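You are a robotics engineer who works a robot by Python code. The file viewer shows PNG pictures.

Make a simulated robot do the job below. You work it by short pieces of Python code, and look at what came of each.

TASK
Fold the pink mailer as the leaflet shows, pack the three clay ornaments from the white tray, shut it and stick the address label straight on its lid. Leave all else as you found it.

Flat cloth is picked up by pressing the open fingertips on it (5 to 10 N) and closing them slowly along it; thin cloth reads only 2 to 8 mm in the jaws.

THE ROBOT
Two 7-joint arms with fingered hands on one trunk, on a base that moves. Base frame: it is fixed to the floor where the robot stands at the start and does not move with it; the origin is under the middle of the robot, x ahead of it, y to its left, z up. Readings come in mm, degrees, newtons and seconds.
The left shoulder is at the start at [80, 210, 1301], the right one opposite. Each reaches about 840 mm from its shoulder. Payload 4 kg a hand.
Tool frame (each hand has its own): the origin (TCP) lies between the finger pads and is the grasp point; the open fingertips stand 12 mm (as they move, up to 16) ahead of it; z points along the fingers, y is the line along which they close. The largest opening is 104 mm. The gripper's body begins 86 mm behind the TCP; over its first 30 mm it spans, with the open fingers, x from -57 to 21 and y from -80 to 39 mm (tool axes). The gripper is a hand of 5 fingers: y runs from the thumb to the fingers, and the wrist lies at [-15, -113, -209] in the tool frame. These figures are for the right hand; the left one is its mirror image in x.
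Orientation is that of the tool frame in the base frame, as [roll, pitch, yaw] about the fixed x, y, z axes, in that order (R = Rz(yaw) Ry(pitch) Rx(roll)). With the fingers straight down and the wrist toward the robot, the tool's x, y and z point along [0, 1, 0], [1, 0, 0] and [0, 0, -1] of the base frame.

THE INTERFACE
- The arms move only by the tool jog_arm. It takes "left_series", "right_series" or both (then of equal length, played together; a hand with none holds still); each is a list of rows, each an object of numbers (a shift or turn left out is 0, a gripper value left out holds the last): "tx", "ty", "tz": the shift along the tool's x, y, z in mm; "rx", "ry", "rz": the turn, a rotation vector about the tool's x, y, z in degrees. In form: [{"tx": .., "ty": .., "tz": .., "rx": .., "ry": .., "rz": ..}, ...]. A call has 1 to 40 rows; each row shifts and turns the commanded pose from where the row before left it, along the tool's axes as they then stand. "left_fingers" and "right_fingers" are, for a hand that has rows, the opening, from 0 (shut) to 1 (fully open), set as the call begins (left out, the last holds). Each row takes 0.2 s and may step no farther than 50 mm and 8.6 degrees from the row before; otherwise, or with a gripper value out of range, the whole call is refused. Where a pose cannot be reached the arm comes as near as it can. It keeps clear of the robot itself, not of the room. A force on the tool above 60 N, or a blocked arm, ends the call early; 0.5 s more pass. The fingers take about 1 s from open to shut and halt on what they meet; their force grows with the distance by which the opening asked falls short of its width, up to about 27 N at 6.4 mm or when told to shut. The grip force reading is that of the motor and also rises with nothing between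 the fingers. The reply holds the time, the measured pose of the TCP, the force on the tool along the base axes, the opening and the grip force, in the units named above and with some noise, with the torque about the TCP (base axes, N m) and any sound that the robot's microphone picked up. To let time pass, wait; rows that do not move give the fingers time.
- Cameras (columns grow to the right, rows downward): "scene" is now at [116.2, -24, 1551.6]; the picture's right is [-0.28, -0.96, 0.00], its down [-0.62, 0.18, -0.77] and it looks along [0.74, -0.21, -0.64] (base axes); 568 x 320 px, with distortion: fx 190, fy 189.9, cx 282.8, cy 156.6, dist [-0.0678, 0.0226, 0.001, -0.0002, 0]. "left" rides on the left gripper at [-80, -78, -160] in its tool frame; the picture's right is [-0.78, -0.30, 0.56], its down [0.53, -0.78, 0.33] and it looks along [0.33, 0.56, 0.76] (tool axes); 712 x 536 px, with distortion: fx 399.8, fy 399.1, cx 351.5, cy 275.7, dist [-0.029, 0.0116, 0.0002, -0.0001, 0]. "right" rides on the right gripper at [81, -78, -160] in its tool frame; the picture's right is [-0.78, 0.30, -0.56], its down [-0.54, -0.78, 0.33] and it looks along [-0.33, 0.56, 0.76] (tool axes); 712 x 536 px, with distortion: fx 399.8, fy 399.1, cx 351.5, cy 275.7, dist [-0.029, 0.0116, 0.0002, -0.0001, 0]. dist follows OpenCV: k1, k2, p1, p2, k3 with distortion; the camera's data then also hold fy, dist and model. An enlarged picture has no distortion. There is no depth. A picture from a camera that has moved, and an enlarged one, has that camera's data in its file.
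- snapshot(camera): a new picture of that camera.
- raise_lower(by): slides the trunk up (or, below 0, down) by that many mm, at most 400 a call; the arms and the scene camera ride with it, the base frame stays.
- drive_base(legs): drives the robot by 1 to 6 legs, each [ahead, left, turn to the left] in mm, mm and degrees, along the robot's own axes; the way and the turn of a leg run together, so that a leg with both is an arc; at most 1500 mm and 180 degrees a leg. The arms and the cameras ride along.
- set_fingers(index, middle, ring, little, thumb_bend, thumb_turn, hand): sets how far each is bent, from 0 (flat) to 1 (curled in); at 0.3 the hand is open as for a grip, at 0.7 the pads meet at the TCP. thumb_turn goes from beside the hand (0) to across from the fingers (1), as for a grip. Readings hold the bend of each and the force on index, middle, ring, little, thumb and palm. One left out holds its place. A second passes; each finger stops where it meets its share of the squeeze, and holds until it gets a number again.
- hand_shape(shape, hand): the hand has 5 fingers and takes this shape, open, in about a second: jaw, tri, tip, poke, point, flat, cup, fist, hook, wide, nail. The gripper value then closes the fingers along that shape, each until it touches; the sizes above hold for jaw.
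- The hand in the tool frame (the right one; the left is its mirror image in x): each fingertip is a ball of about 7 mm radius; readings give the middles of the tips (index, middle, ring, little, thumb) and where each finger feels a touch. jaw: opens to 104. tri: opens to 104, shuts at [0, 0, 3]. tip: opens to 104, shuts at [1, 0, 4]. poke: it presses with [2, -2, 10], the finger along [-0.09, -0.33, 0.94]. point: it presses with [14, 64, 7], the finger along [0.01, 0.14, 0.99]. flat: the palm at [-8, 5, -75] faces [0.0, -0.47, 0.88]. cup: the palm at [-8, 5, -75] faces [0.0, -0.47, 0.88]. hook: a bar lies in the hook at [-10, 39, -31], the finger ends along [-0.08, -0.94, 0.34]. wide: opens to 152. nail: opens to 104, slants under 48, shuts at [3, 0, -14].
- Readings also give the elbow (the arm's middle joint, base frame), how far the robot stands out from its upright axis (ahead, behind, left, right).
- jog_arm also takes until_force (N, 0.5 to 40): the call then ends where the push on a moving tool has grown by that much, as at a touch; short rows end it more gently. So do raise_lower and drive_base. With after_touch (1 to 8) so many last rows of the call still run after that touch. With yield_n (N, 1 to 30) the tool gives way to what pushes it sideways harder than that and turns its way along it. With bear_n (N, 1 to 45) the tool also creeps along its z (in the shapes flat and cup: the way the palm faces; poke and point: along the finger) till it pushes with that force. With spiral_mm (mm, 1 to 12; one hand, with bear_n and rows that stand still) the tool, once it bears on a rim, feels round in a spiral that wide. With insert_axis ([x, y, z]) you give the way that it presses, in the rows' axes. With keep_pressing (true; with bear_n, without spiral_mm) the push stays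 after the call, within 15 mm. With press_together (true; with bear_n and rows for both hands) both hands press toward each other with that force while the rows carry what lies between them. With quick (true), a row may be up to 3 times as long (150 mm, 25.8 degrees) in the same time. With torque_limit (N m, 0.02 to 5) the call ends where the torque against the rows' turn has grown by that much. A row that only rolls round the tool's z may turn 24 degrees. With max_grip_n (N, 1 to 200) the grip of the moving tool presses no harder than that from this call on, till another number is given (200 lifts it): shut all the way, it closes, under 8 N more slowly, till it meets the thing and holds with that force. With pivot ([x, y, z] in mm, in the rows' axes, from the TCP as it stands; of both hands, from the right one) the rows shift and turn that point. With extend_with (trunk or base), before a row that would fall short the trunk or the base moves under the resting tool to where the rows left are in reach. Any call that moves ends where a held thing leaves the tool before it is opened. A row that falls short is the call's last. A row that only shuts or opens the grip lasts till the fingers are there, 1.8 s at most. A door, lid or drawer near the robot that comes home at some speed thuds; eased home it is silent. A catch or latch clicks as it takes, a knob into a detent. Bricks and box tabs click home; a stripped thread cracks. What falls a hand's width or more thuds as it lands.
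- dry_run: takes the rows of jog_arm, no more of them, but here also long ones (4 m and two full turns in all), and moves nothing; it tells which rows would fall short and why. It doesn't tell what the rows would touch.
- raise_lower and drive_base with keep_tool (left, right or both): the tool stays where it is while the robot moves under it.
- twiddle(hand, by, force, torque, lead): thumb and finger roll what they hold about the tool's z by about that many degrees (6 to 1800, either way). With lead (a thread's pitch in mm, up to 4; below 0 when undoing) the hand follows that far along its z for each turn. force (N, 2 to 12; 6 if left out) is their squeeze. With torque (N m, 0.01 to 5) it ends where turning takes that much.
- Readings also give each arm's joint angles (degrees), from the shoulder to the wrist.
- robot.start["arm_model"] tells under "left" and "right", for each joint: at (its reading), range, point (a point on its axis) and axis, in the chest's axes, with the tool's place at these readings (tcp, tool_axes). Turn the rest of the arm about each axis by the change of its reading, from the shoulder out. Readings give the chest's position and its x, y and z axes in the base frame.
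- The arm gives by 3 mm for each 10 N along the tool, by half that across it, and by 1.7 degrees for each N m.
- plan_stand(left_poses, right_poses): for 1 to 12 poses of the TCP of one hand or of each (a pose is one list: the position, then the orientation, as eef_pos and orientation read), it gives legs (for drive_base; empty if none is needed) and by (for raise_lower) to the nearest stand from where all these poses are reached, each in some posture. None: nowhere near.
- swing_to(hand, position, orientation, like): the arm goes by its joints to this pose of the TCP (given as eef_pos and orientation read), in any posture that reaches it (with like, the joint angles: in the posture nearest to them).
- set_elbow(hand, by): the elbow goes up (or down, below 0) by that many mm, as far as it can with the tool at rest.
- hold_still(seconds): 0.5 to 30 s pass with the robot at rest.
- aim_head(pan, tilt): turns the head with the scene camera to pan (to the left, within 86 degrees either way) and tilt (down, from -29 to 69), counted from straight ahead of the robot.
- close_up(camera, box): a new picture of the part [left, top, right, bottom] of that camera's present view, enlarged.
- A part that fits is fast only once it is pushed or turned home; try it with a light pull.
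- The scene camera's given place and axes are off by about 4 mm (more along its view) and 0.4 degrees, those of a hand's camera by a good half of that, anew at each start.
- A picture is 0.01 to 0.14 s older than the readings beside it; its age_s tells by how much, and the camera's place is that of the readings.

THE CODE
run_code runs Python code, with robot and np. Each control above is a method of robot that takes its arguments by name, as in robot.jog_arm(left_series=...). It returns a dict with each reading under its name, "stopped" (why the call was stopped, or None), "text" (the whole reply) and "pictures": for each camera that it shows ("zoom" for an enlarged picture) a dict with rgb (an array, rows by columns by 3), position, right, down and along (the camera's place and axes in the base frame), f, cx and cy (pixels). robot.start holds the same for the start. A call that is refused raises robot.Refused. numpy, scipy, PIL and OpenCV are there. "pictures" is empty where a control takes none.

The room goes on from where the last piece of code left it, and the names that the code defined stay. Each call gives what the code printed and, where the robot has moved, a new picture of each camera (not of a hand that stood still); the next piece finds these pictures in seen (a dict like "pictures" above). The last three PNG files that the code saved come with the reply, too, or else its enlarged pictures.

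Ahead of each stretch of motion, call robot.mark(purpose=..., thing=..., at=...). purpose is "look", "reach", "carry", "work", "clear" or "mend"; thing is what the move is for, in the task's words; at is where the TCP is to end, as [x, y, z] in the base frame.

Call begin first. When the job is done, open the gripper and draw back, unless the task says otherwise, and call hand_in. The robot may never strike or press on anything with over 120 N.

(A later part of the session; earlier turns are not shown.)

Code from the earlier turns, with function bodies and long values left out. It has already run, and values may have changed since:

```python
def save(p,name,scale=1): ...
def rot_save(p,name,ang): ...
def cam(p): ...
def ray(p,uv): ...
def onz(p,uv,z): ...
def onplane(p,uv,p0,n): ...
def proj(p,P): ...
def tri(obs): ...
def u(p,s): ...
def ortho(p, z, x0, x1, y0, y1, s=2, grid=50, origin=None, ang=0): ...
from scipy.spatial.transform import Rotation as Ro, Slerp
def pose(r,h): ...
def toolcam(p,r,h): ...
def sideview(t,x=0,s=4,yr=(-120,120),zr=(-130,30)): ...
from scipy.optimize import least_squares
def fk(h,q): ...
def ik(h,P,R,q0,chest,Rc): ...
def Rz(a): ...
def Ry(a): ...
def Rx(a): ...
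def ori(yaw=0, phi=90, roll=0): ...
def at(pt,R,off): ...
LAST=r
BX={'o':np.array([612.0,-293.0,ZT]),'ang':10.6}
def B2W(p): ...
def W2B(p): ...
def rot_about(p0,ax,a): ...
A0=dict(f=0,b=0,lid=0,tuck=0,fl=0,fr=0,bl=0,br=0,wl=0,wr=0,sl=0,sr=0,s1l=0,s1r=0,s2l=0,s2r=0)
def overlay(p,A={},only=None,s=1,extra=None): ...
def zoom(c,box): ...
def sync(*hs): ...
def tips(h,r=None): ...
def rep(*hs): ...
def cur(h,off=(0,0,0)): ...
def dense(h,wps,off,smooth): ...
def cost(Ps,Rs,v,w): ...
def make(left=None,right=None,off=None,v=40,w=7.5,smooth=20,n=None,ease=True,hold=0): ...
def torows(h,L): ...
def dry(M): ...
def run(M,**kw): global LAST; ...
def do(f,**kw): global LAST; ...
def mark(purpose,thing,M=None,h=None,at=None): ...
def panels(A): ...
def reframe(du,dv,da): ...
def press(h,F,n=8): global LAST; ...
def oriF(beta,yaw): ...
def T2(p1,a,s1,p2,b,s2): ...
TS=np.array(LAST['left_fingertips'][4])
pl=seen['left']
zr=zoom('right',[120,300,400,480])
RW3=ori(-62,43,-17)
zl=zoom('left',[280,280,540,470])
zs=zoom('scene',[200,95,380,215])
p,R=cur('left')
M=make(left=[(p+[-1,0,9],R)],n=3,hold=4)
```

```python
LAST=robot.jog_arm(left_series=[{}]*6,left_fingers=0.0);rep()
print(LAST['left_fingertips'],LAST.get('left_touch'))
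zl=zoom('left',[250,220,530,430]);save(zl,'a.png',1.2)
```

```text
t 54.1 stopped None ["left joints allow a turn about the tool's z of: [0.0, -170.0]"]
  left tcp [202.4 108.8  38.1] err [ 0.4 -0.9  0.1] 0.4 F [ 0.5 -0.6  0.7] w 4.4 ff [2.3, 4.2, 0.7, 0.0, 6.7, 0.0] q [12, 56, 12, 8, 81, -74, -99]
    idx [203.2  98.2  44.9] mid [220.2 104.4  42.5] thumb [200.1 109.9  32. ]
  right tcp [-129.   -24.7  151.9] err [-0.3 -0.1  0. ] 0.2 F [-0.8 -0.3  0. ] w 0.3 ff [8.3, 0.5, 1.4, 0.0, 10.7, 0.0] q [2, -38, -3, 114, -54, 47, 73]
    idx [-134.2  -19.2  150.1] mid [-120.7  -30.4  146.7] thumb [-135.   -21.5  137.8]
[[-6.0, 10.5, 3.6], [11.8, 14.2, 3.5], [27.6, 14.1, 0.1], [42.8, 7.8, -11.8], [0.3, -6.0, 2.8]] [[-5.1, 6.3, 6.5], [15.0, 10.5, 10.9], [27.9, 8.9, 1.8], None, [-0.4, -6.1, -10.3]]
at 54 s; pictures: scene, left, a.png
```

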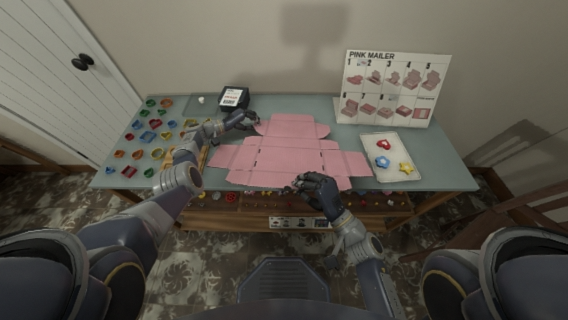

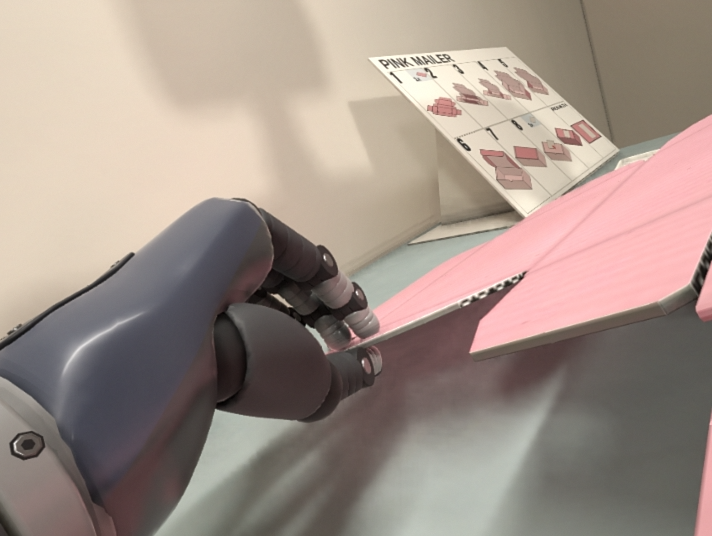

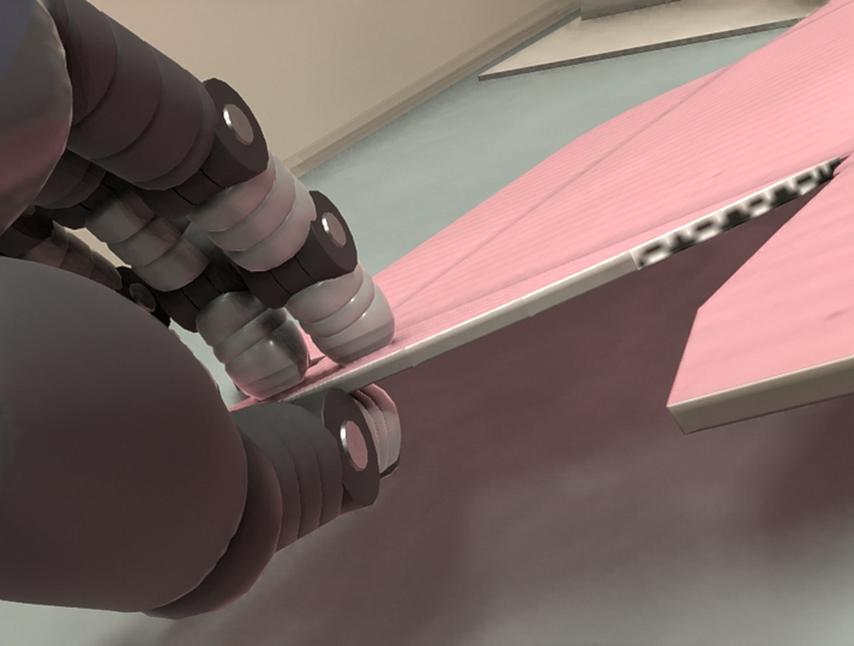

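```python
def ease(N):
    st=np.ones(N)
    if N>=4: st[0]=.55;st[-1]=.4;st[-2]=.85
    return np.cumsum(st)/st.sum()
def slerp(R0,R1,s): return R0@Ro.from_rotvec(Ro.from_matrix(R0.T@R1).as_rotvec()*s).as_matrix()
def W(p,R,off=(0,0,0)): return (B2W(np.array(p,float)-R@np.array(off,float)),Rz(BX['ang'])@R)
sync()
oR=np.array([3,-6,3.]);oL=np.array([0,3,3.])
pR,RR=cur('right',oR);pL,RL=cur('left',oL);D=np.linalg.norm(pL-pR);a0=np.arctan2(*(pL-pR)[1::-1]);print(pR,pL,D,np.degrees(a0))
M={'left':[],'right':[]}
for s in ease(12):
    r_=pR+s*(np.array([-159,-19,3])-pR);dw=(pL-pR)[2]*(1-s)+35*s;a=a0+(np.radians(23.6)-a0)*s;hz=np.sqrt((D-s)**2-dw**2)
    l_=r_+[hz*np.cos(a),hz*np.sin(a),dw]
    M['right'].append(W(r_,slerp(RR,Rz(1)@oriF(22,45),s),oR));M['left'].append(W(l_,slerp(RL,ori(-59,43,-4),s),oL))
dry(M);mark('carry','pink mailer',M,'right');run(M)
zs=zoom('scene',[200,95,380,215]);save(zs,'b.png',2)
```

```text
[-131.8  -20.4  146.6] [204.5 105.1  38.3] 374.9626072938236 20.474127389886068
DRY {'left': 12, 'right': 12} every row is in reach
left fingertips at the last pose, as now bent (base frame): [[699.0, -151.0, 866.0], [713.0, -141.0, 867.0], [723.0, -127.0, 869.0], [726.0, -108.0, 872.0], [694.0, -139.0, 854.0]]
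right fingertips at the last pose, as now bent (base frame): [[397.0, -361.0, 830.0], [412.0, -369.0, 828.0], [425.0, -380.0, 824.0], [431.0, -400.0, 826.0], [397.0, -364.0, 817.0]]
t 57.0 stopped None ["left joints allow a turn about the tool's z of: [20.0, -210.0]", "right joints allow a turn about the tool's z of: [250.0, -190.0]"]
  left tcp [179.8 134.7  36.8] err [-0.2  1.  -1.1] 0.3 F [ 0.7  2.1 -0.7] w 3.4 ff [1.1, 3.2, 1.8, 0.1, 7.6, 0.0] q [11, 40, 12, 36, 80, -75, -99]
    idx [178.8 124.7  40.2] mid [195.9 131.1  42.2] thumb [178.6 136.7  30.2]
  right tcp [-155.9  -24.9   11.8] err [ 0.8 -1.7  3.2] 0.7 F [ 0.1 -0.8  4.4] w 1.2 ff [7.0, 3.1, 5.5, 1.9, 13.7, 0.0] q [8, -29, -4, 77, -45, 74, 49]
    idx [-159.4  -20.2    9.2] mid [-146.1  -30.8    9.6] thumb [-158.4  -24.3   -3.5]
at 57 s; pictures: scene, right, left, b.png
```

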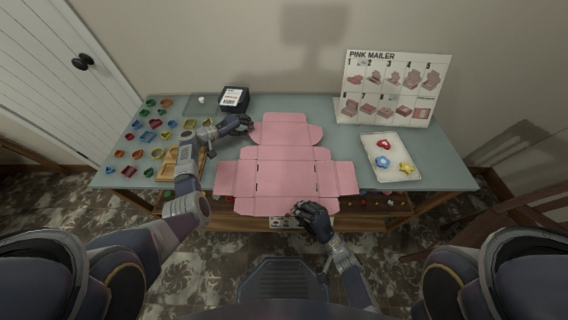

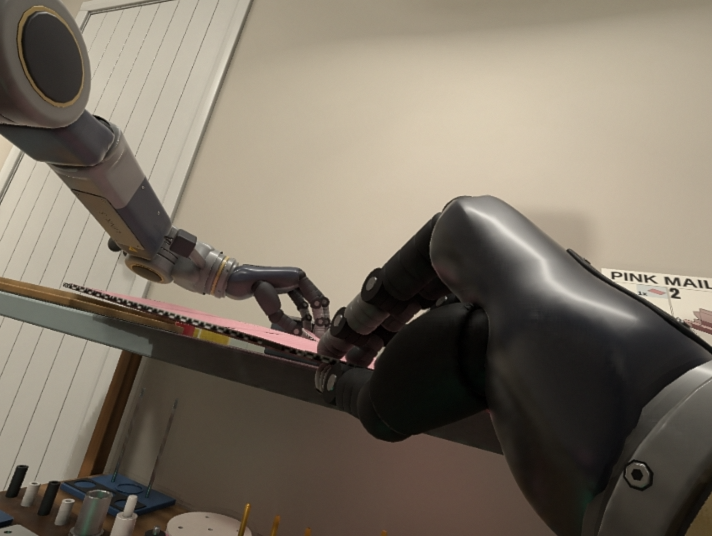

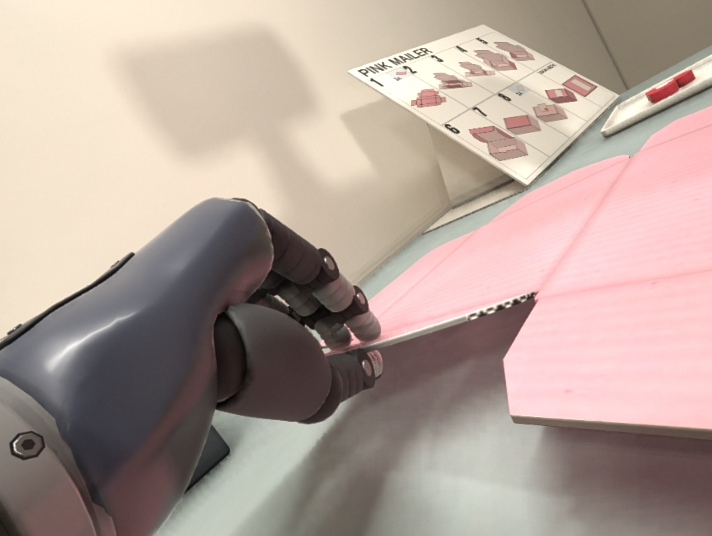

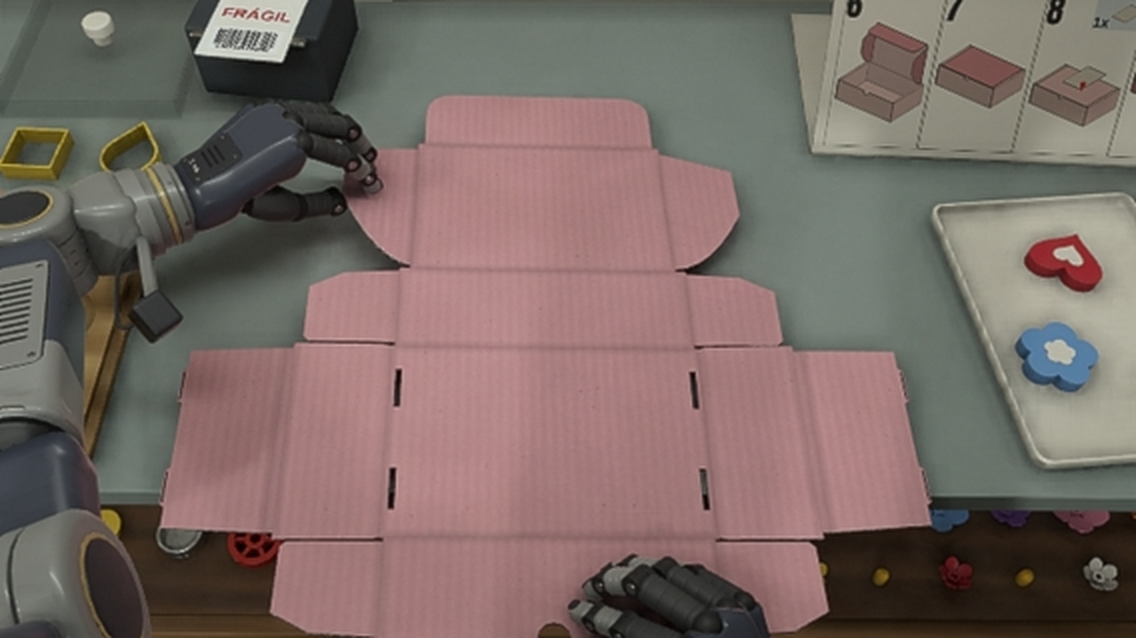

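```python
def fitslots(p,s,uvs,ws):
    mod=np.array([(38,106),(-38,106),(38,-106),(-38,-106)],float);ok=[i for i,q in enumerate(uvs) if q is not None]
    X=np.array([W2B(onz(p,u(uvs[i],s),823+ws[i]))[:2] for i in ok]);m=mod[ok]
    a=X-X.mean(0);b=m-m.mean(0);th=np.arctan2((b[:,0]*a[:,1]-b[:,1]*a[:,0]).sum(),(a*b).sum())
    t=X.mean(0)-Rz(np.degrees(th))[:2,:2]@m.mean(0);print('fit',t,round(np.degrees(th),2),X.tolist());return t[0],t[1],np.degrees(th)
du,dv,da=fitslots(zs,2,[(398,387),(392,488),(693,390),(704,489)],[10,3,9,2])
reframe(du-2,dv+2,da)
p,R=cur('right');print(p)
M=make(right=[(p+[0,0,3],R)],n=3);mark('clear','pink mailer front wall',M);run(M,right_fingers=0.4)
RH=ori(25,60)
M=make(right=[(p+[-30,-6,5],R),(p+[-34,-6,55],oriF(35,40))],v=25,smooth=12,ease=False);run(M)
M=make(right=[((-40,0,60),RH),((5,10,32),RH)],v=35,smooth=20);dry(M);mark('reach','pink mailer base',M);run(M,right_fingers=0.0,max_grip_n=20)
```

```text
fit [-31.5  -5.4] -2.27 [[11.434031196911723, 100.736827204935], [-65.51743127014262, 102.62171320747885], [1.6503928942652943, -113.0990610175426], [-73.66575784005025, -111.67209523198568]]
[-122.3  -24.7    8.6]
t 59.3 stopped None ["right joints allow a turn about the tool's z of: [250.0, -190.0]"]
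  right tcp [-123.   -26.1   11.8] err [-0.7 -1.4  0.2] 0.4 F [-0.2  0.3 -1.2] w 43.0 ff [0.0, 0.1, 0.0, 0.1, 0.0, 0.0] q [8, -29, -4, 78, -45, 74, 49]
    idx [-114.   -18.3   37.7] mid [-103.5  -30.4   33.4] thumb [-131.5  -24.9  -15.8]
t 60.5 stopped None ["right joints allow a turn about the tool's z of: [40.0, -190.0]"]
  right tcp [-156.6  -29.8   64. ] err [-0.3  1.   0.4] 0.2 F [ 0.2 -0.6  0.3] w 43.0 ff [0.0, 0.0, 0.0, 0.0, 0.0, 0.0] q [10, -51, -6, 104, -49, 55, 56]
    idx [-140.9  -22.5   86.7] mid [-133.4  -36.1   81. ] thumb [-170.9  -28.2   39. ]
DRY {'right': 8} every row is in reach
right fingertips at the last pose, as now bent (base frame): [[538.0, -289.0, 865.0], [548.0, -304.0, 866.0], [557.0, -317.0, 870.0], [561.0, -332.0, 881.0], [502.0, -323.0, 838.0]]
t 63.2 stopped None ["right joints allow a turn about the tool's z of: [290.0, 0.0]"]
  right tcp [ 6.3 10.2 32.1] err [1.3 0.2 0.1] 0.3 F [0.1 0.5 1.2] w 0.0 ff [0.0, 0.1, 0.0, 0.0, 0.5, 0.1] q [-55, -13, 20, 108, -16, -31, 21]
    idx [ 9.3 18.4 30.8] mid [15.7  2.2 31. ] thumb [ 0.6  6.5 25. ]
at 63 s; pictures: scene, right
```

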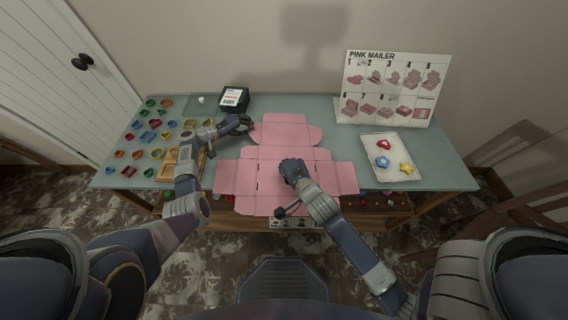

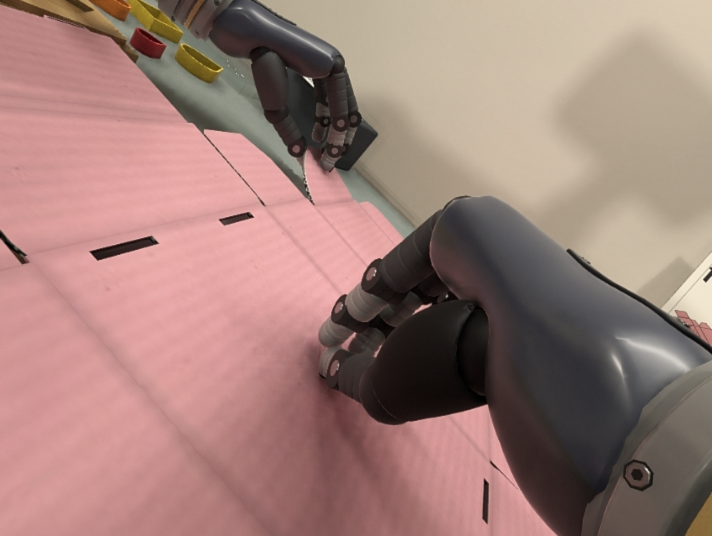

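```python
RH=ori(12,53)
M=make(right=[((15,12,26),RH)],n=3);mark('work','pink mailer base',at=B2W([15,12,14]));run(M)
M=make(right=[((15,12,4),RH)],v=3,ease=False);dry(M);run(M,until_force=18);rep('left');print(LAST.get('right_touch'))
```

```text
t 64.2 stopped None ["right joints allow a turn about the tool's z of: [290.0, -10.0]"]
  right tcp [15.2 11.8 27.6] err [ 0.2 -0.2  1.6] 0.4 F [-0.8  0.2  2.7] w 0.0 ff [0.0, 0.1, 0.1, 0.0, 0.0, 0.0] q [-47, -11, 4, 102, -60, -35, 65]
    idx [20.4 15.  27.2] mid [20.9  1.7 27.2] thumb [14.8  9.9 26. ]
DRY {'right': 8} every row is in reach
right fingertips at the last pose, as now bent (base frame): [[535.0, -301.0, 827.0], [538.0, -314.0, 826.0], [543.0, -329.0, 829.0], [544.0, -345.0, 840.0], [530.0, -308.0, 825.0]]
t 66.1 stopped None ["right joints allow a turn about the tool's z of: [290.0, -10.0]"]
  right tcp [14.7 13.7  8.9] err [-0.3  1.7  4.9] 0.8 F [-0.2 -0.2  9.3] w 0.0 ff [0.1, 0.0, 0.0, 0.1, 0.1, 0.1] q [-47, -11, 3, 98, -66, -33, 71]
    idx [22.9 18.   8.5] mid [20.2  2.5  8.2] thumb [15.7 12.4  7.8]
t 66.1 stopped None ["right joints allow a turn about the tool's z of: [290.0, -10.0]"]
  left tcp [205.1 144.7  36.3] err [-2.8 -0.7 -1.6] 0.4 F [-2.7 -1.9 -0.3] w 2.7 ff [0.0, 1.9, 3.6, 0.1, 7.5, 0.0] q [11, 40, 12, 36, 80, -75, -99]
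    idx [205.1 135.9  39.6] mid [220.3 141.4  41.6] thumb [203.1 148.1  27.4]
None
at 66 s; pictures: scene, right
```

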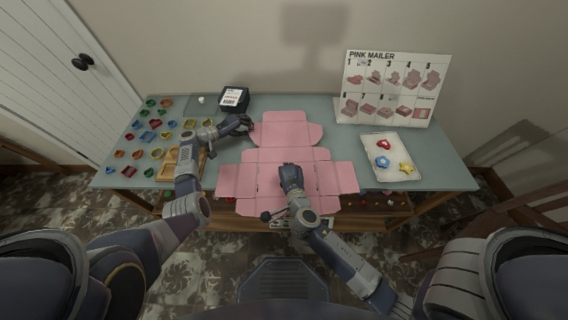

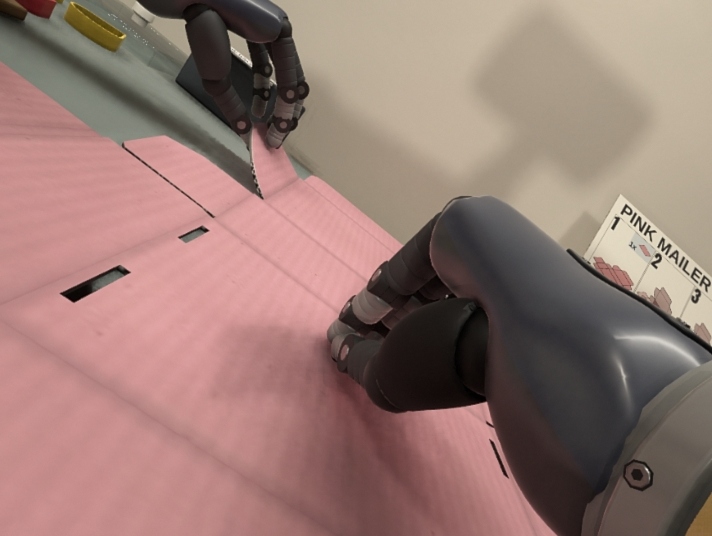

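```python
print(LAST['text'])
pl=robot.snapshot(camera='left')['pictures']['left'];save(pl,'a.png',1.4)
zr=zoom('right',[260,270,460,430]);save(zr,'b.png',1.2)
```

```text
t: 66.1
left_eef_pos: [694.1, -140.6, 859.3]
left_orientation: [133.3, 3.9, 43.3]
left_wrist_force: [-2.3, -2.3, -0.3]
left_ft_torque: [0.01, -0.23, -0.04]
left_width: 2.7
left_finger_force: 6.2
left_shape: jaw
left_bend: [0.71, 0.66, 0.64, 0.7, 0.7, 1.0]
left_finger forces: [0.0, 1.9, 3.6, 0.1, 7.5, 0.0]
left_fingertips: [[-5.0, 7.2, 3.3], [10.6, 11.9, 3.9], [26.7, 16.4, 0.6], [42.8, 7.8, -11.8], [0.8, -9.2, 3.2]]
left_touch: [-, [13.8, 8.0, 8.1], [29.0, 12.4, 1.5], -, [-2.8, -5.9, -6.6]]
left_joint angles: [11.3, 40.2, 11.7, 36.1, 79.5, -74.8, -99.2]
left_elbow: [291.5, -105.4, 974.5]
right_eef_pos: [530.0, -303.3, 831.9]
right_orientation: [142.3, 0.2, 112.6]
right_wrist_force: [-0.2, -0.2, 9.3]
right_ft_torque: [0.04, 0.0, -0.07]
right_width: 0.0
right_finger_force: 19.6
right_shape: jaw
right_bend: [0.67, 0.71, 0.71, 0.71, 0.73, 1.0]
right_finger forces: [0.1, 0.0, 0.0, 0.1, 0.1, 0.1]
right_fingertips: [[2.5, 6.8, 5.7], [-12.1, 1.9, 2.4], [-26.5, 3.4, 0.3], [-41.7, 5.6, -11.6], [-1.5, -0.2, 1.3]]
right_joint angles: [-46.8, -11.1, 3.2, 98.0, -65.7, -33.3, 71.3]
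right_elbow: [157.6, -646.1, 924.5]
right joints allow a turn about the tool's z of: [290.0, -10.0]
trunk travel left (down, up): [-591.0, 249.0]
robot x, y, heading: [85.2, -387.8, 10.3]
stands out: [694.0, 270.0, 387.0, 333.0]
chest position: [84.0, -387.7, 1215.3]
chest axes: [[0.9836, 0.1806, -0.0014], [-0.1806, 0.9836, -0.0003], [0.0013, 0.0005, 1.0]]
head pan, tilt: [0.0, 55.0]
at 66 s; pictures: a.png, b.png
```

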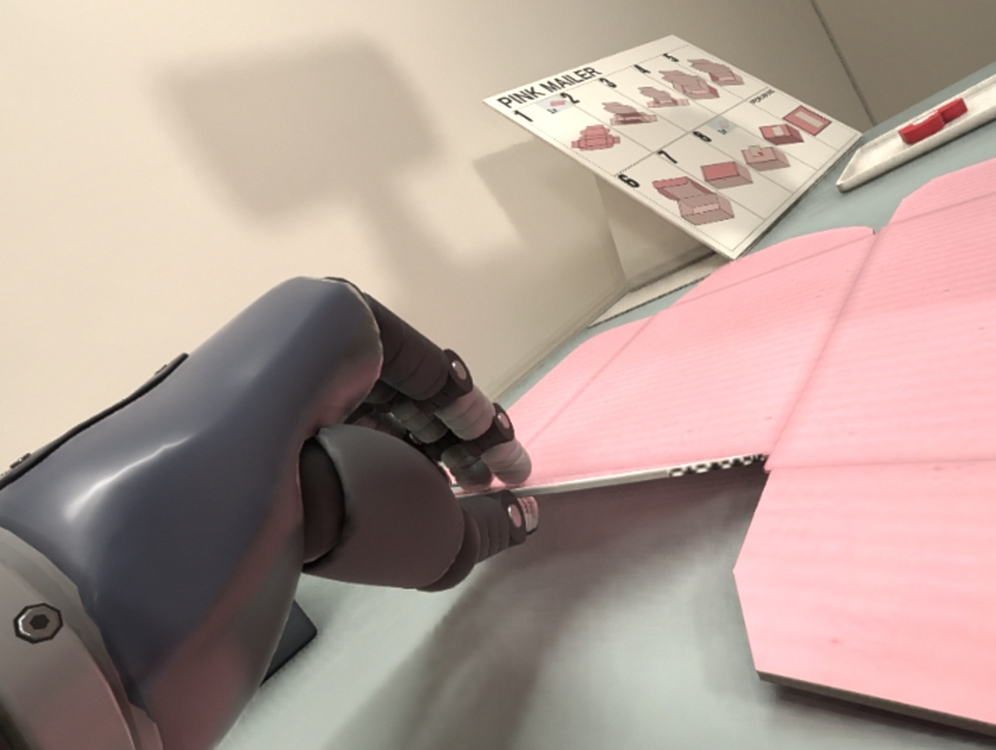

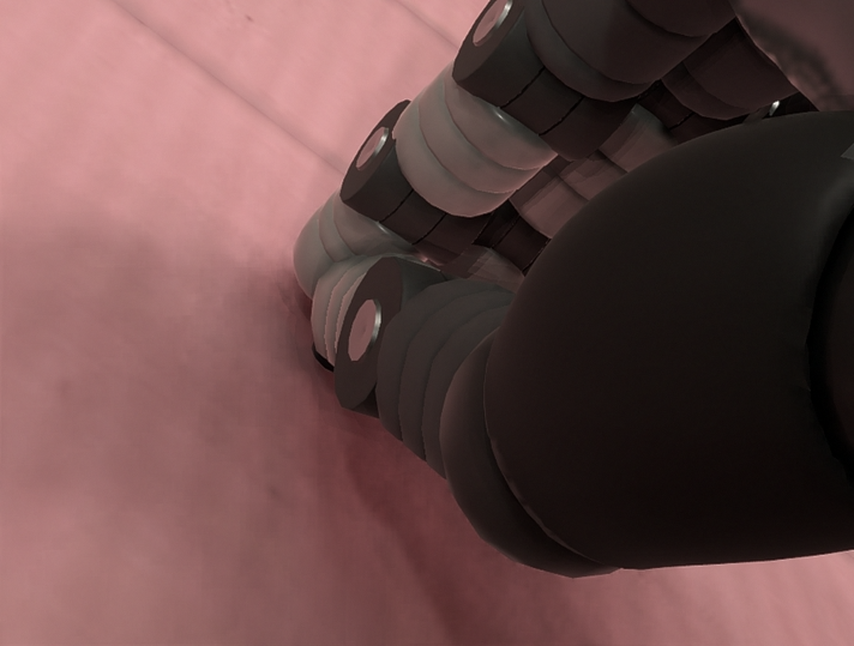

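```python
for uv in [(60,293),(122,265),(131,271),(75,303),(209,231),(214,216)]: print(uv,W2B(onz(seen['right'],uv,824.5)))
p,R=cur('right');M=make(right=[(p+[0,0,-3],R)],n=2);run(M)
robot.mark(purpose='work',thing='pink mailer back wall',at=B2W([190,118,125]).round().tolist())
do('set_fingers',hand='left',index=0.03,middle=0.03,ring=0.03,little=0.03);sync('left');print(LAST['left_fingertips'])
TS=np.array(LAST['left_fingertips'][4]);print(cur('left',TS)[0])
def arcB(th,r,v): return np.array([71+r*np.cos(np.radians(th)),v,1.5+r*np.sin(np.radians(th))])
M=make(left=[((210,134,38),ori(-59,41,-3)),(arcB(20,162,120),ori(-59,35)),(arcB(33,164,118),ori(-61,26)),(arcB(45,164,118),ori(-65,20))],off={'left':TS},v=14,smooth=8,hold=3);dry(M);run(M);rep('right')
print([l for l in LAST['text'].split('\n') if 'mean' in l],LAST['left_fingertips'])
```

```text
(60, 293) [-57.5 105.1   1.5]
(122, 265) [-27.7 105.5   1.5]
(131, 271) [-27.4 101.9   1.5]
(75, 303) [-57.3 100.2   1.5]
(209, 231) [ 45.8 103.7   1.5]
(214, 216) [ 68.4 111.3   1.5]
t 67.0 stopped None ["right joints allow a turn about the tool's z of: [290.0, -10.0]"]
  right tcp [14.2 12.2  9.8] err [-0.8  0.2  8.8] 0.8 F [-0.9 -0.  14. ] w 0.0 ff [0.0, 0.1, 0.0, 0.0, 0.0, 0.0] q [-47, -11, 3, 98, -67, -33, 72]
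    idx [22.3 16.5  9.4] mid [21.4  1.3  9.3] thumb [15.2 10.4 10.2]
[[-5.6, 18.5, 6.0], [10.5, 24.8, 6.9], [26.1, 30.1, 3.6], [44.9, 20.9, -9.8], [0.6, -10.6, 4.7]]
[203.6 148.6  27.1]
DRY {'left': 13} every row is in reach
left fingertips at the last pose, as now bent (base frame): [[684.0, -184.0, 968.0], [699.0, -177.0, 973.0], [710.0, -166.0, 979.0], [717.0, -142.0, 975.0], [682.0, -170.0, 940.0]]
t 71.4 stopped None ["left joints allow a turn about the tool's z of: [30.0, -260.0]"]
  left tcp [189.1 118.4 129.2] err [ 3.  -0.1  0.2] 0.2 F [ 0.7  1.4 -0.8] w 57.5 ff [0.1, 0.0, 0.0, 0.1, 2.0, 0.0] q [7, 42, 20, 34, 95, -89, -106]
    idx [192.4  96.1 167.3] mid [208.8  96.4 195.4] thumb [192.8 124.4 101.9]
t 71.4 stopped None ["left joints allow a turn about the tool's z of: [30.0, -260.0]"]
  right tcp [16.3 11.4  8.5] err [ 1.3 -0.6  7.5] 0.7 F [ 2.  -1.2 15.7] w 0.0 ff [0.0, 0.1, 0.1, 0.0, 28.2, 0.0] q [-47, -11, 3, 98, -66, -33, 72]
    idx [21.9 19.3  7.4] mid [24.7  2.5  6.9] thumb [16.4  9.4  8.8]
['left_mean force: [0.96, 1.54, -1.58]', 'right_mean force: [2.38, -1.34, 15.11]'] [[-6.6, 43.2, 7.2], [8.4, 71.9, 3.9], [28.2, 73.4, -5.9], [44.0, 48.0, -14.6], [6.0, -27.0, 5.7]]
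at 71 s; pictures: scene, left
```

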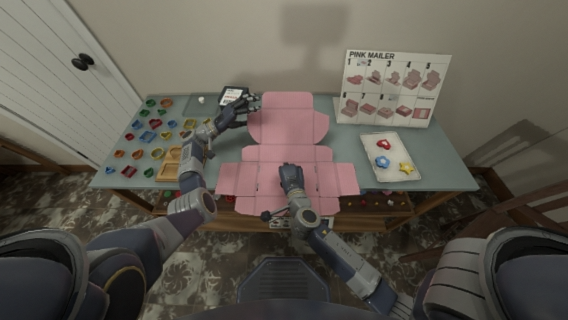

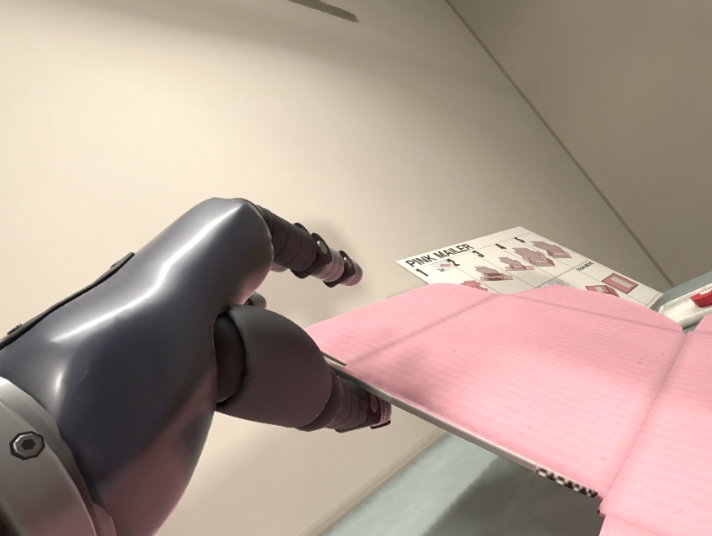

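```python
LAST=robot.jog_arm(left_series=[{}]*4,max_grip_n=200);print(LAST['left_fingertips'])
if LAST['left_fingertips'][0][1]<80:
    do('set_fingers',hand='left',index=0.02,middle=0.02,ring=0.02,little=0.02);print(LAST['left_fingertips'])
rep()
pr_=robot.snapshot(camera='right')['pictures']['right'];zs=zoom('scene',[200,80,380,215]);save(pr_,'a.png',1.5);save(zs,'b.png',2)
```

```text
[[-9.4, 67.0, -0.9], [8.7, 101.8, -15.6], [29.8, 93.9, -20.5], [46.3, 61.2, -20.7], [5.4, -29.3, 5.9]]
[[-9.7, 83.1, -10.1], [9.9, 103.0, -17.3], [32.1, 94.3, -21.3], [50.8, 70.1, -29.4], [2.2, -32.9, 6.6]]
t 74.0 stopped None []
  left tcp [189.  118.4 129.1] err [ 2.9 -0.1  0.1] 0.2 F [ 1.6  0.2 -0.2] w 102.6 ff [0.1, 0.0, 0.0, 0.0, 1.8, 0.0] q [8, 42, 20, 34, 95, -89, -106]
    idx [188.4  97.1 210.6] mid [206.3 105.3 231.8] thumb [188.8 123.9  95.9]
  right tcp [16.2 11.4  8.4] err [ 1.2 -0.6  7.4] 0.7 F [ 1.5 -0.9 14.4] w 0.0 ff [0.0, 0.1, 0.0, 0.1, 27.9, 0.0] q [-47, -11, 3, 98, -66, -33, 72]
    idx [21.8 19.4  7.3] mid [24.6  2.5  6.8] thumb [16.3  9.4  8.7]
at 74 s; pictures: scene, left, a.png, b.png
```

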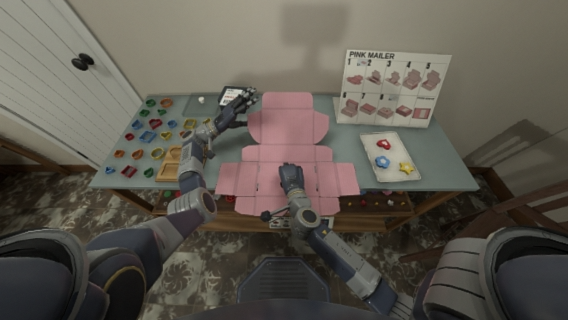

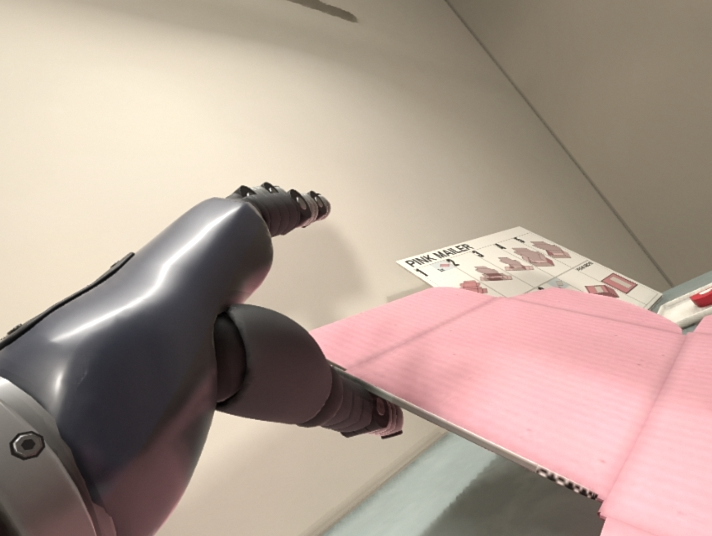

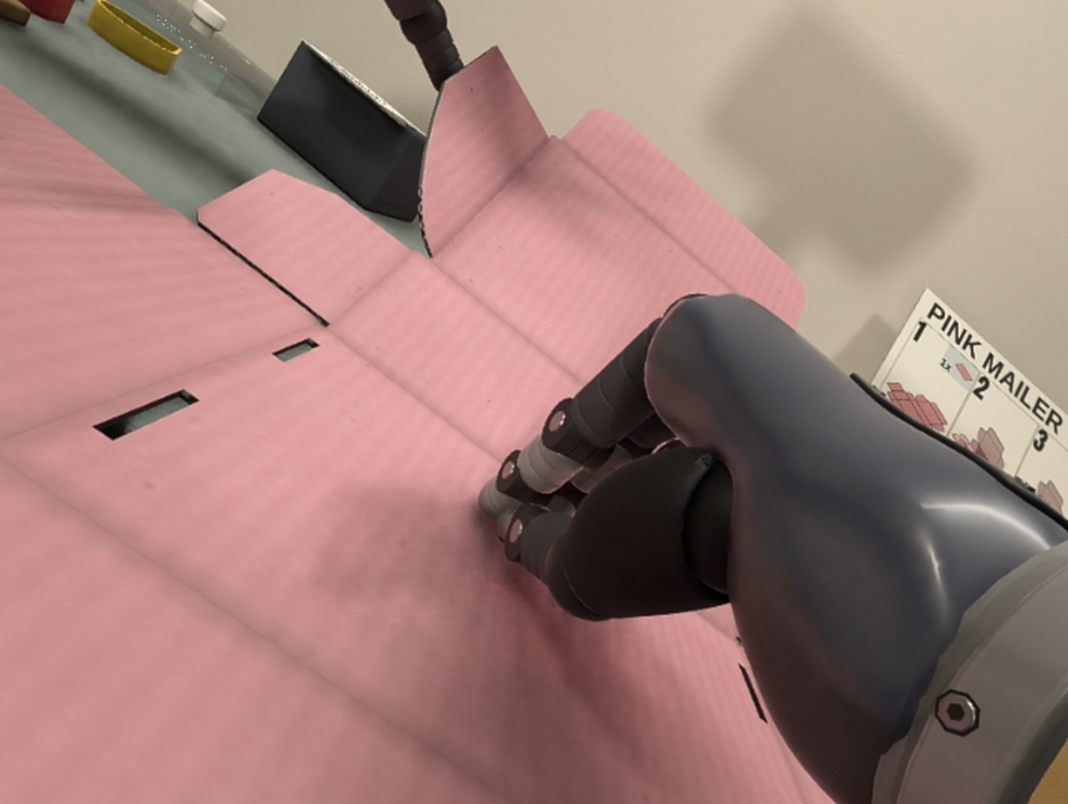

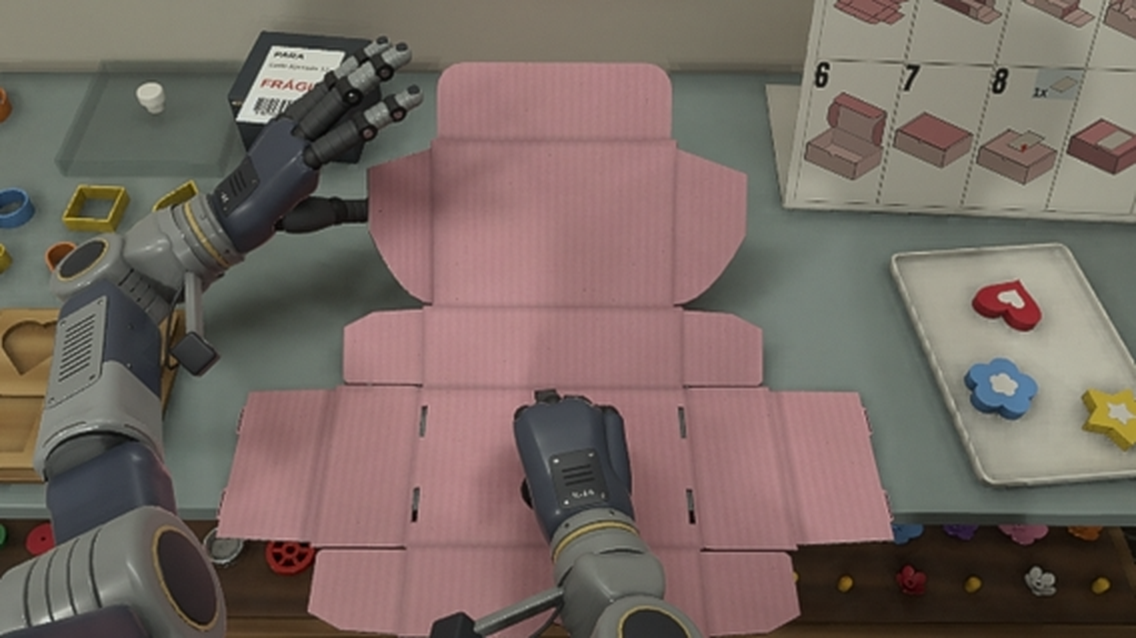

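```python
AN=dict(A0)
def fit(obs,free,pose_free=True,apply=True,w0=0.0):
    # obs: (picture,scale,panel,vertex,(px,py))
    def f(x):
        A={**AN,**dict(zip(free,x[3:]))};Pn=panels(A);res=[]
        for p,s,n,i,uv in obs:
            X=B2W(Rz(x[2])@Pn[n][i]+[x[0],x[1],0]);c,v=ray(p,u(uv,s));d=X-c;res+=list(d-v*(d@v))
        return np.r_[res,(0.02 if pose_free else 100)*x[:3],0.01*(x[3:]-x0[3:])]
    x0=np.r_[0,0,0,[AN[k] for k in free]].astype(float);s=least_squares(f,x0)
    e=np.linalg.norm(s.fun[:3*len(obs)].reshape(-1,3),axis=1)
    print('pose',s.x[:3],dict(zip(free,s.x[3:].round(1).tolist())),'res',e)
    if apply:
        AN.update(zip(free,s.x[3:]));
        if pose_free: reframe(*s.x[:3])
    return s.x
AN.update(b=25,lid=20,wl=30)
fit([(pr_,1.5,'b',2,(419,252)),(pr_,1.5,'bl',3,(274,170)),(pr_,1.5,'wl',5,(497,46)),(pr_,1.5,'lid',2,(553,135)),(pr_,1.5,'slotl-1',3,(111,440)),(pr_,1.5,'slotl-1',0,(200,399)),(pr_,1.5,'slotl1',3,(319,344)),(pr_,1.5,'slotr-1',3,(766,722)),
     (zs,2,'lid',2,(432,141)),(zs,2,'lid',3,(677,140)),(zs,2,'b',3,(683,308)),(zs,2,'sr',1,(826,543)),(zs,2,'sl',1,(283,546))],['b','lid','wl','bl'])
print(tips('left'))
```

```text
pose [10.  -0.7 -0.3] {'b': 27.7, 'lid': 14.6, 'wl': 41.5, 'bl': 2.0} res [ 3.3  1.7  0.   1.   5.4  3.8  2.8 44.3  6.   7.3  9.1 28.5 19.6]
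[[177.8  98.8 210.6]
 [195.6 107.2 231.8]
 [212.8 122.8 224.9]
 [222.8 145.2 204.9]
 [178.  125.7  95.9]]
at 74 s; pictures: none, as the robot has not moved
```

```python
fit([(pr_,1.5,'b',2,(419,252)),(pr_,1.5,'bl',3,(274,170)),(pr_,1.5,'wl',5,(497,46)),(pr_,1.5,'lid',2,(553,135)),(pr_,1.5,'slotl-1',3,(111,440)),(pr_,1.5,'slotl-1',0,(200,399)),(pr_,1.5,'slotl1',3,(319,344)),
     (zs,2,'lid',2,(432,141)),(zs,2,'lid',3,(677,140)),(zs,2,'b',3,(683,308)),(zs,2,'s2r',1,(891,539)),(zs,2,'s2l',1,(218,538))],['b','lid','wl','bl'])
print(tips('left'))
save(np.vstack([overlay(zs,AN,s=2)[:,:1068],overlay(pr_,AN,s=1.5)[:600]]),'a.png')
```

```text
pose [-8.1 -3.7  0.1] {'b': 32.2, 'lid': 7.5, 'wl': 37.6, 'bl': 0.4} res [0.6 1.  0.6 1.5 2.3 2.2 2.5 0.9 2.8 2.3 2.9 0.9]
[[186.1 102.1 210.6]
 [203.9 110.4 231.8]
 [221.1 126.  224.9]
 [231.2 148.3 204.9]
 [186.4 128.9  95.9]]
at 74 s; pictures: a.png
```

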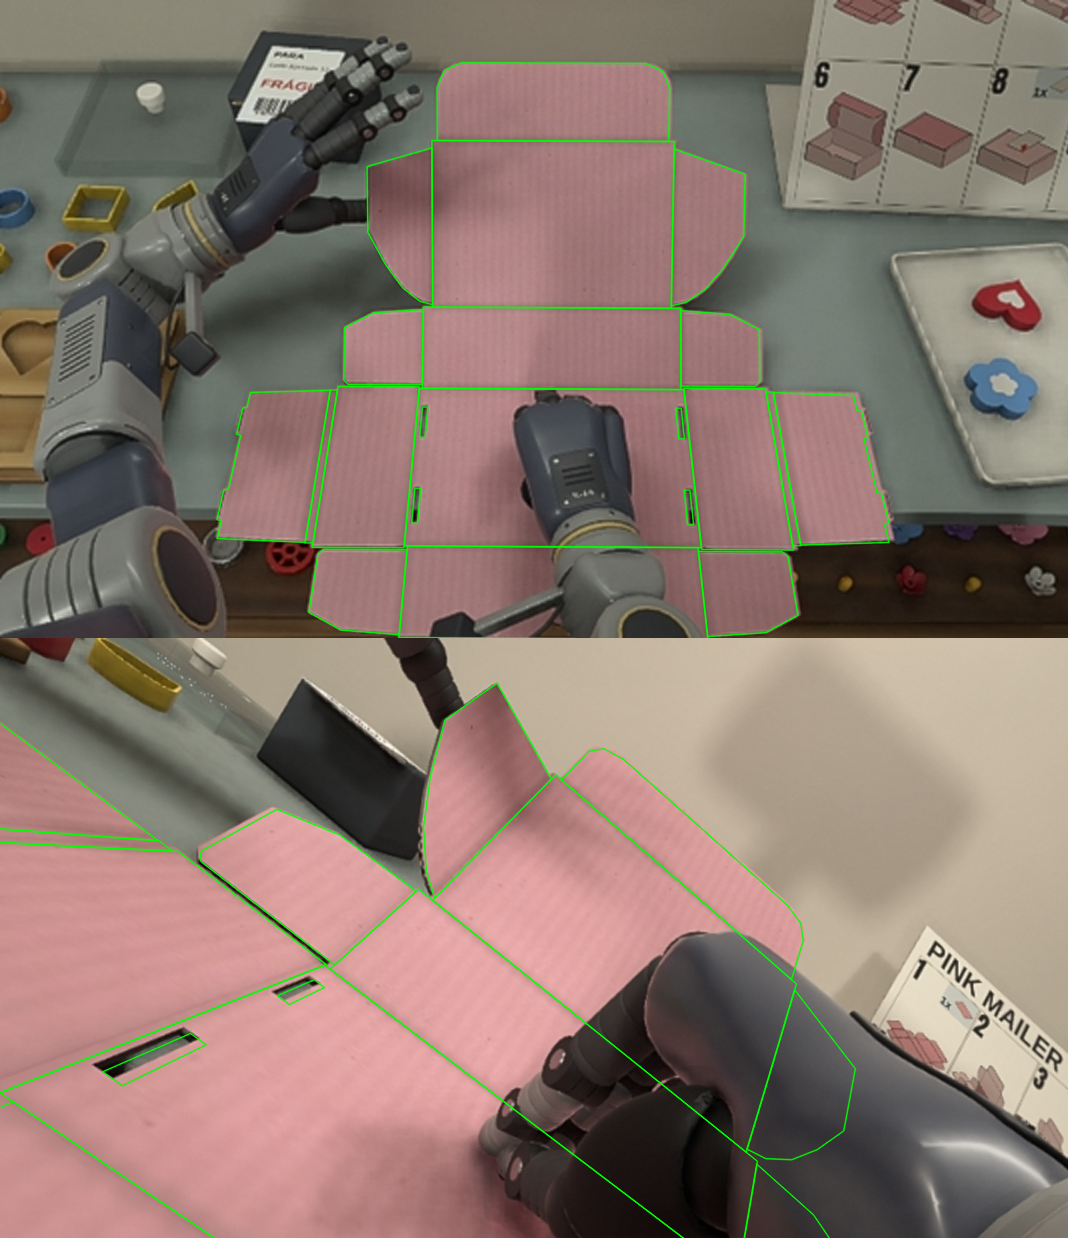

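```python
TS=np.array(LAST['left_fingertips'][4]);print(cur('left',TS)[0])
wp=[(arcB(th,r_,v_),ori(y_,ph)) for th,r_,v_,y_,ph in [(50,154,122,-67,19),(62,158,118,-72,16),(75,158,116,-77,14),(88,158,115,-81,13),(101,158,115,-84,13),(114,158,115,-85,14)]]
M=make(left=wp,off={'left':TS},v=14,smooth=8,hold=3);dry(M);mark('work','pink mailer back wall',M);run(M);rep('right')
print([l for l in LAST['text'].split('\n') if 'mean' in l],LAST['left_fingertips'])
pr_=robot.snapshot(camera='right')['pictures']['right'];zs=zoom('scene',[200,80,380,215]);save(pr_,'a.png',1.5);save(zs,'b.png',2)
```

```text
[183.6 129.   95.9]
DRY {'left': 19} every row is in reach
left fingertips at the last pose, as now bent (base frame): [[500.0, -223.0, 1086.0], [519.0, -217.0, 1107.0], [539.0, -206.0, 1100.0], [554.0, -188.0, 1077.0], [509.0, -209.0, 969.0]]
t 78.3 stopped None ["left joints allow a turn about the tool's z of: [90.0, -270.0]"]
  left tcp [  7.6 113.2 181.4] err [ 3. -0.  2.] 0.3 F [1.  2.4 3.1] w 133.5 ff [0.0, 0.0, 0.1, 0.0, 2.4, 0.1] q [3, 21, 22, 70, 106, -107, -83]
    idx [ -3.7 110.6 278.2] mid [ 18.3 105.7 285.5] thumb [ 14.9 122.9 131. ]
t 78.3 stopped None ["left joints allow a turn about the tool's z of: [90.0, -270.0]"]
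  right tcp [14.1 15.8  8.4] err [ 1.1 -0.6  7.4] 0.7 F [ 2.3 -2.  14.7] w 0.0 ff [0.0, 0.1, 0.0, 0.1, 27.6, 0.0] q [-47, -11, 3, 98, -66, -33, 72]
    idx [19.7 23.8  7.3] mid [22.5  6.9  6.8] thumb [14.2 13.8  8.7]
['left_mean force: [0.62, 3.12, 0.82]', 'right_mean force: [2.69, -1.5, 14.8]'] [[-11.5, 94.2, -22.2], [9.9, 103.0, -17.3], [32.1, 94.3, -21.3], [52.9, 74.2, -34.4], [8.1, -51.1, 3.7]]
at 78 s; pictures: scene, left, a.png, b.png
```

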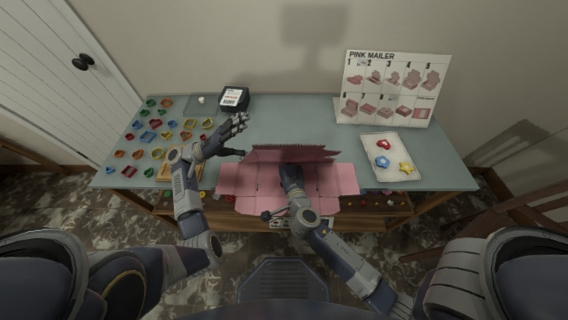

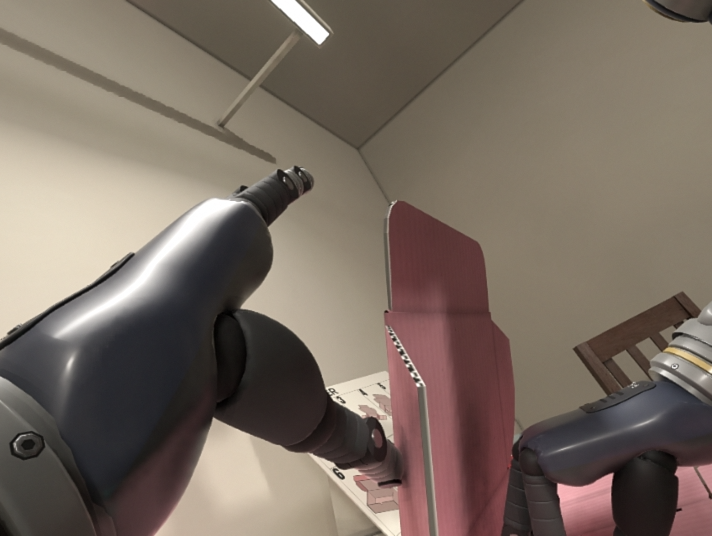

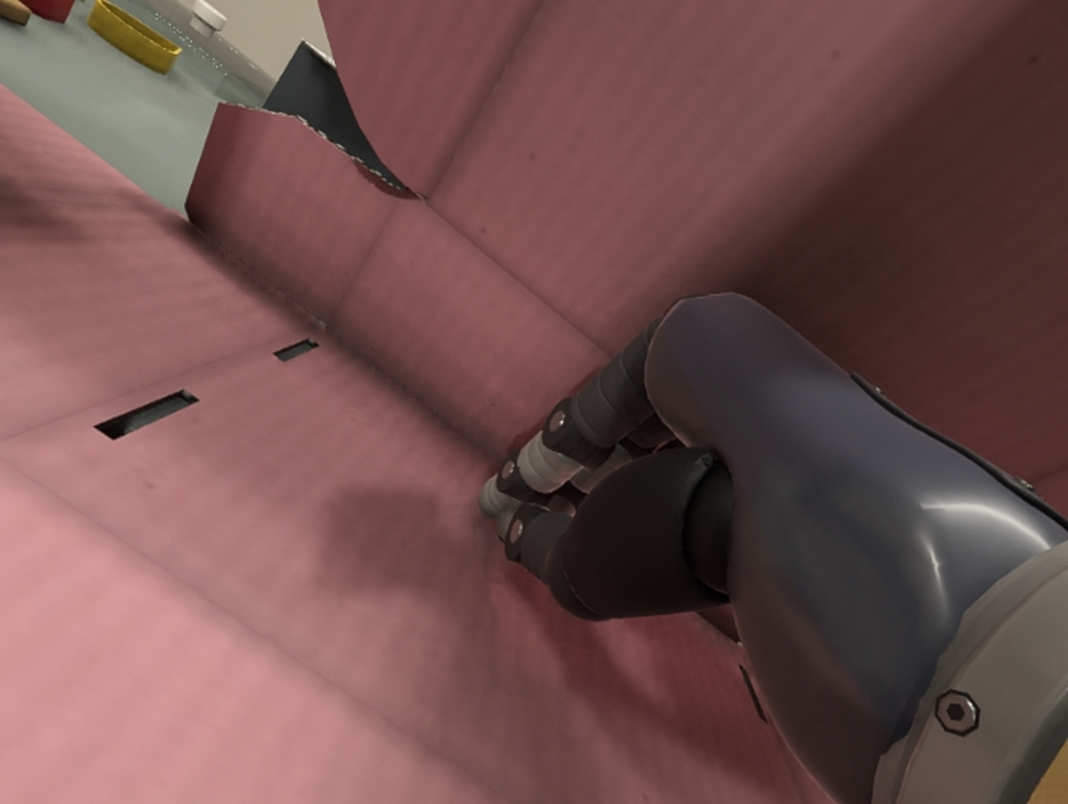

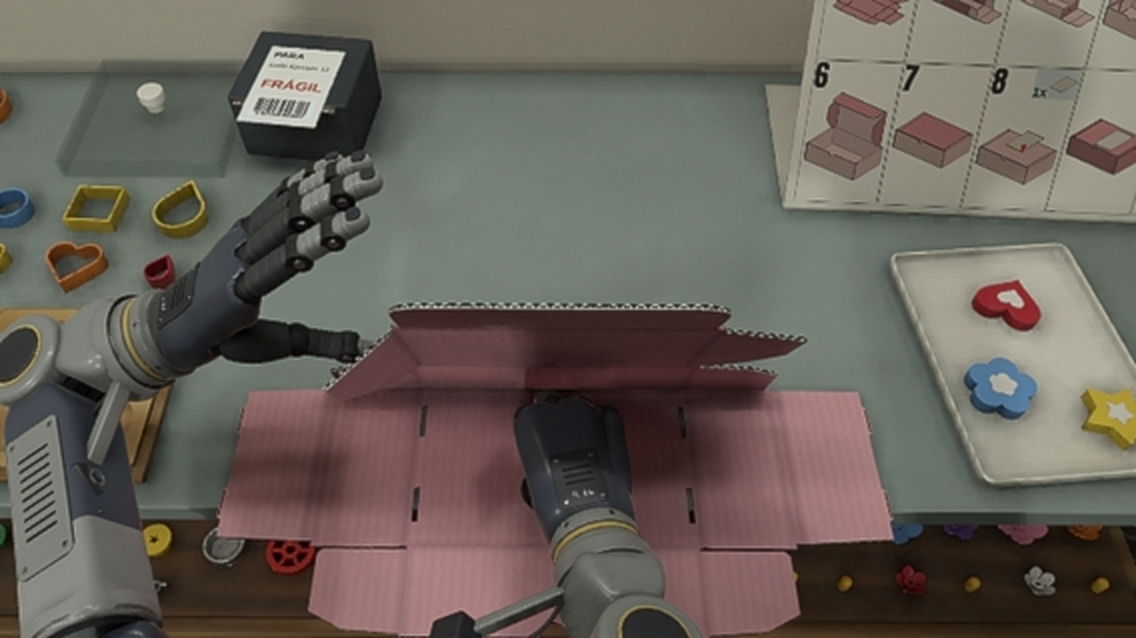

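```python
AN.update(b=100,lid=10,wl=45)
pl=seen['left']
fit([(pr_,1.5,'b',2,(396,195)),(pr_,1.5,'bl',3,(219,103)),(pl,1,'lid',2,(386,312)),(pl,1,'wl',5,(419,388)),(zs,2,'wr',5,(806,339)),(zs,2,'wl',5,(329,386)),(zs,2,'br',3,(775,374)),(pl,1,'lid',3,(492,316))],['b','lid','wl','bl'],pose_free=False)
save(np.hstack([overlay(zs,AN,s=1.25)[100:],overlay(pl,AN)[180:479]]),'a.png',1)
```

```text
pose [ 0. -0. -0.] {'b': 109.0, 'lid': 6.9, 'wl': 35.4, 'bl': 3.3} res [5.5 0.4 2.  3.9 0.8 6.  0.7 5.2]
at 78 s; pictures: a.png
```

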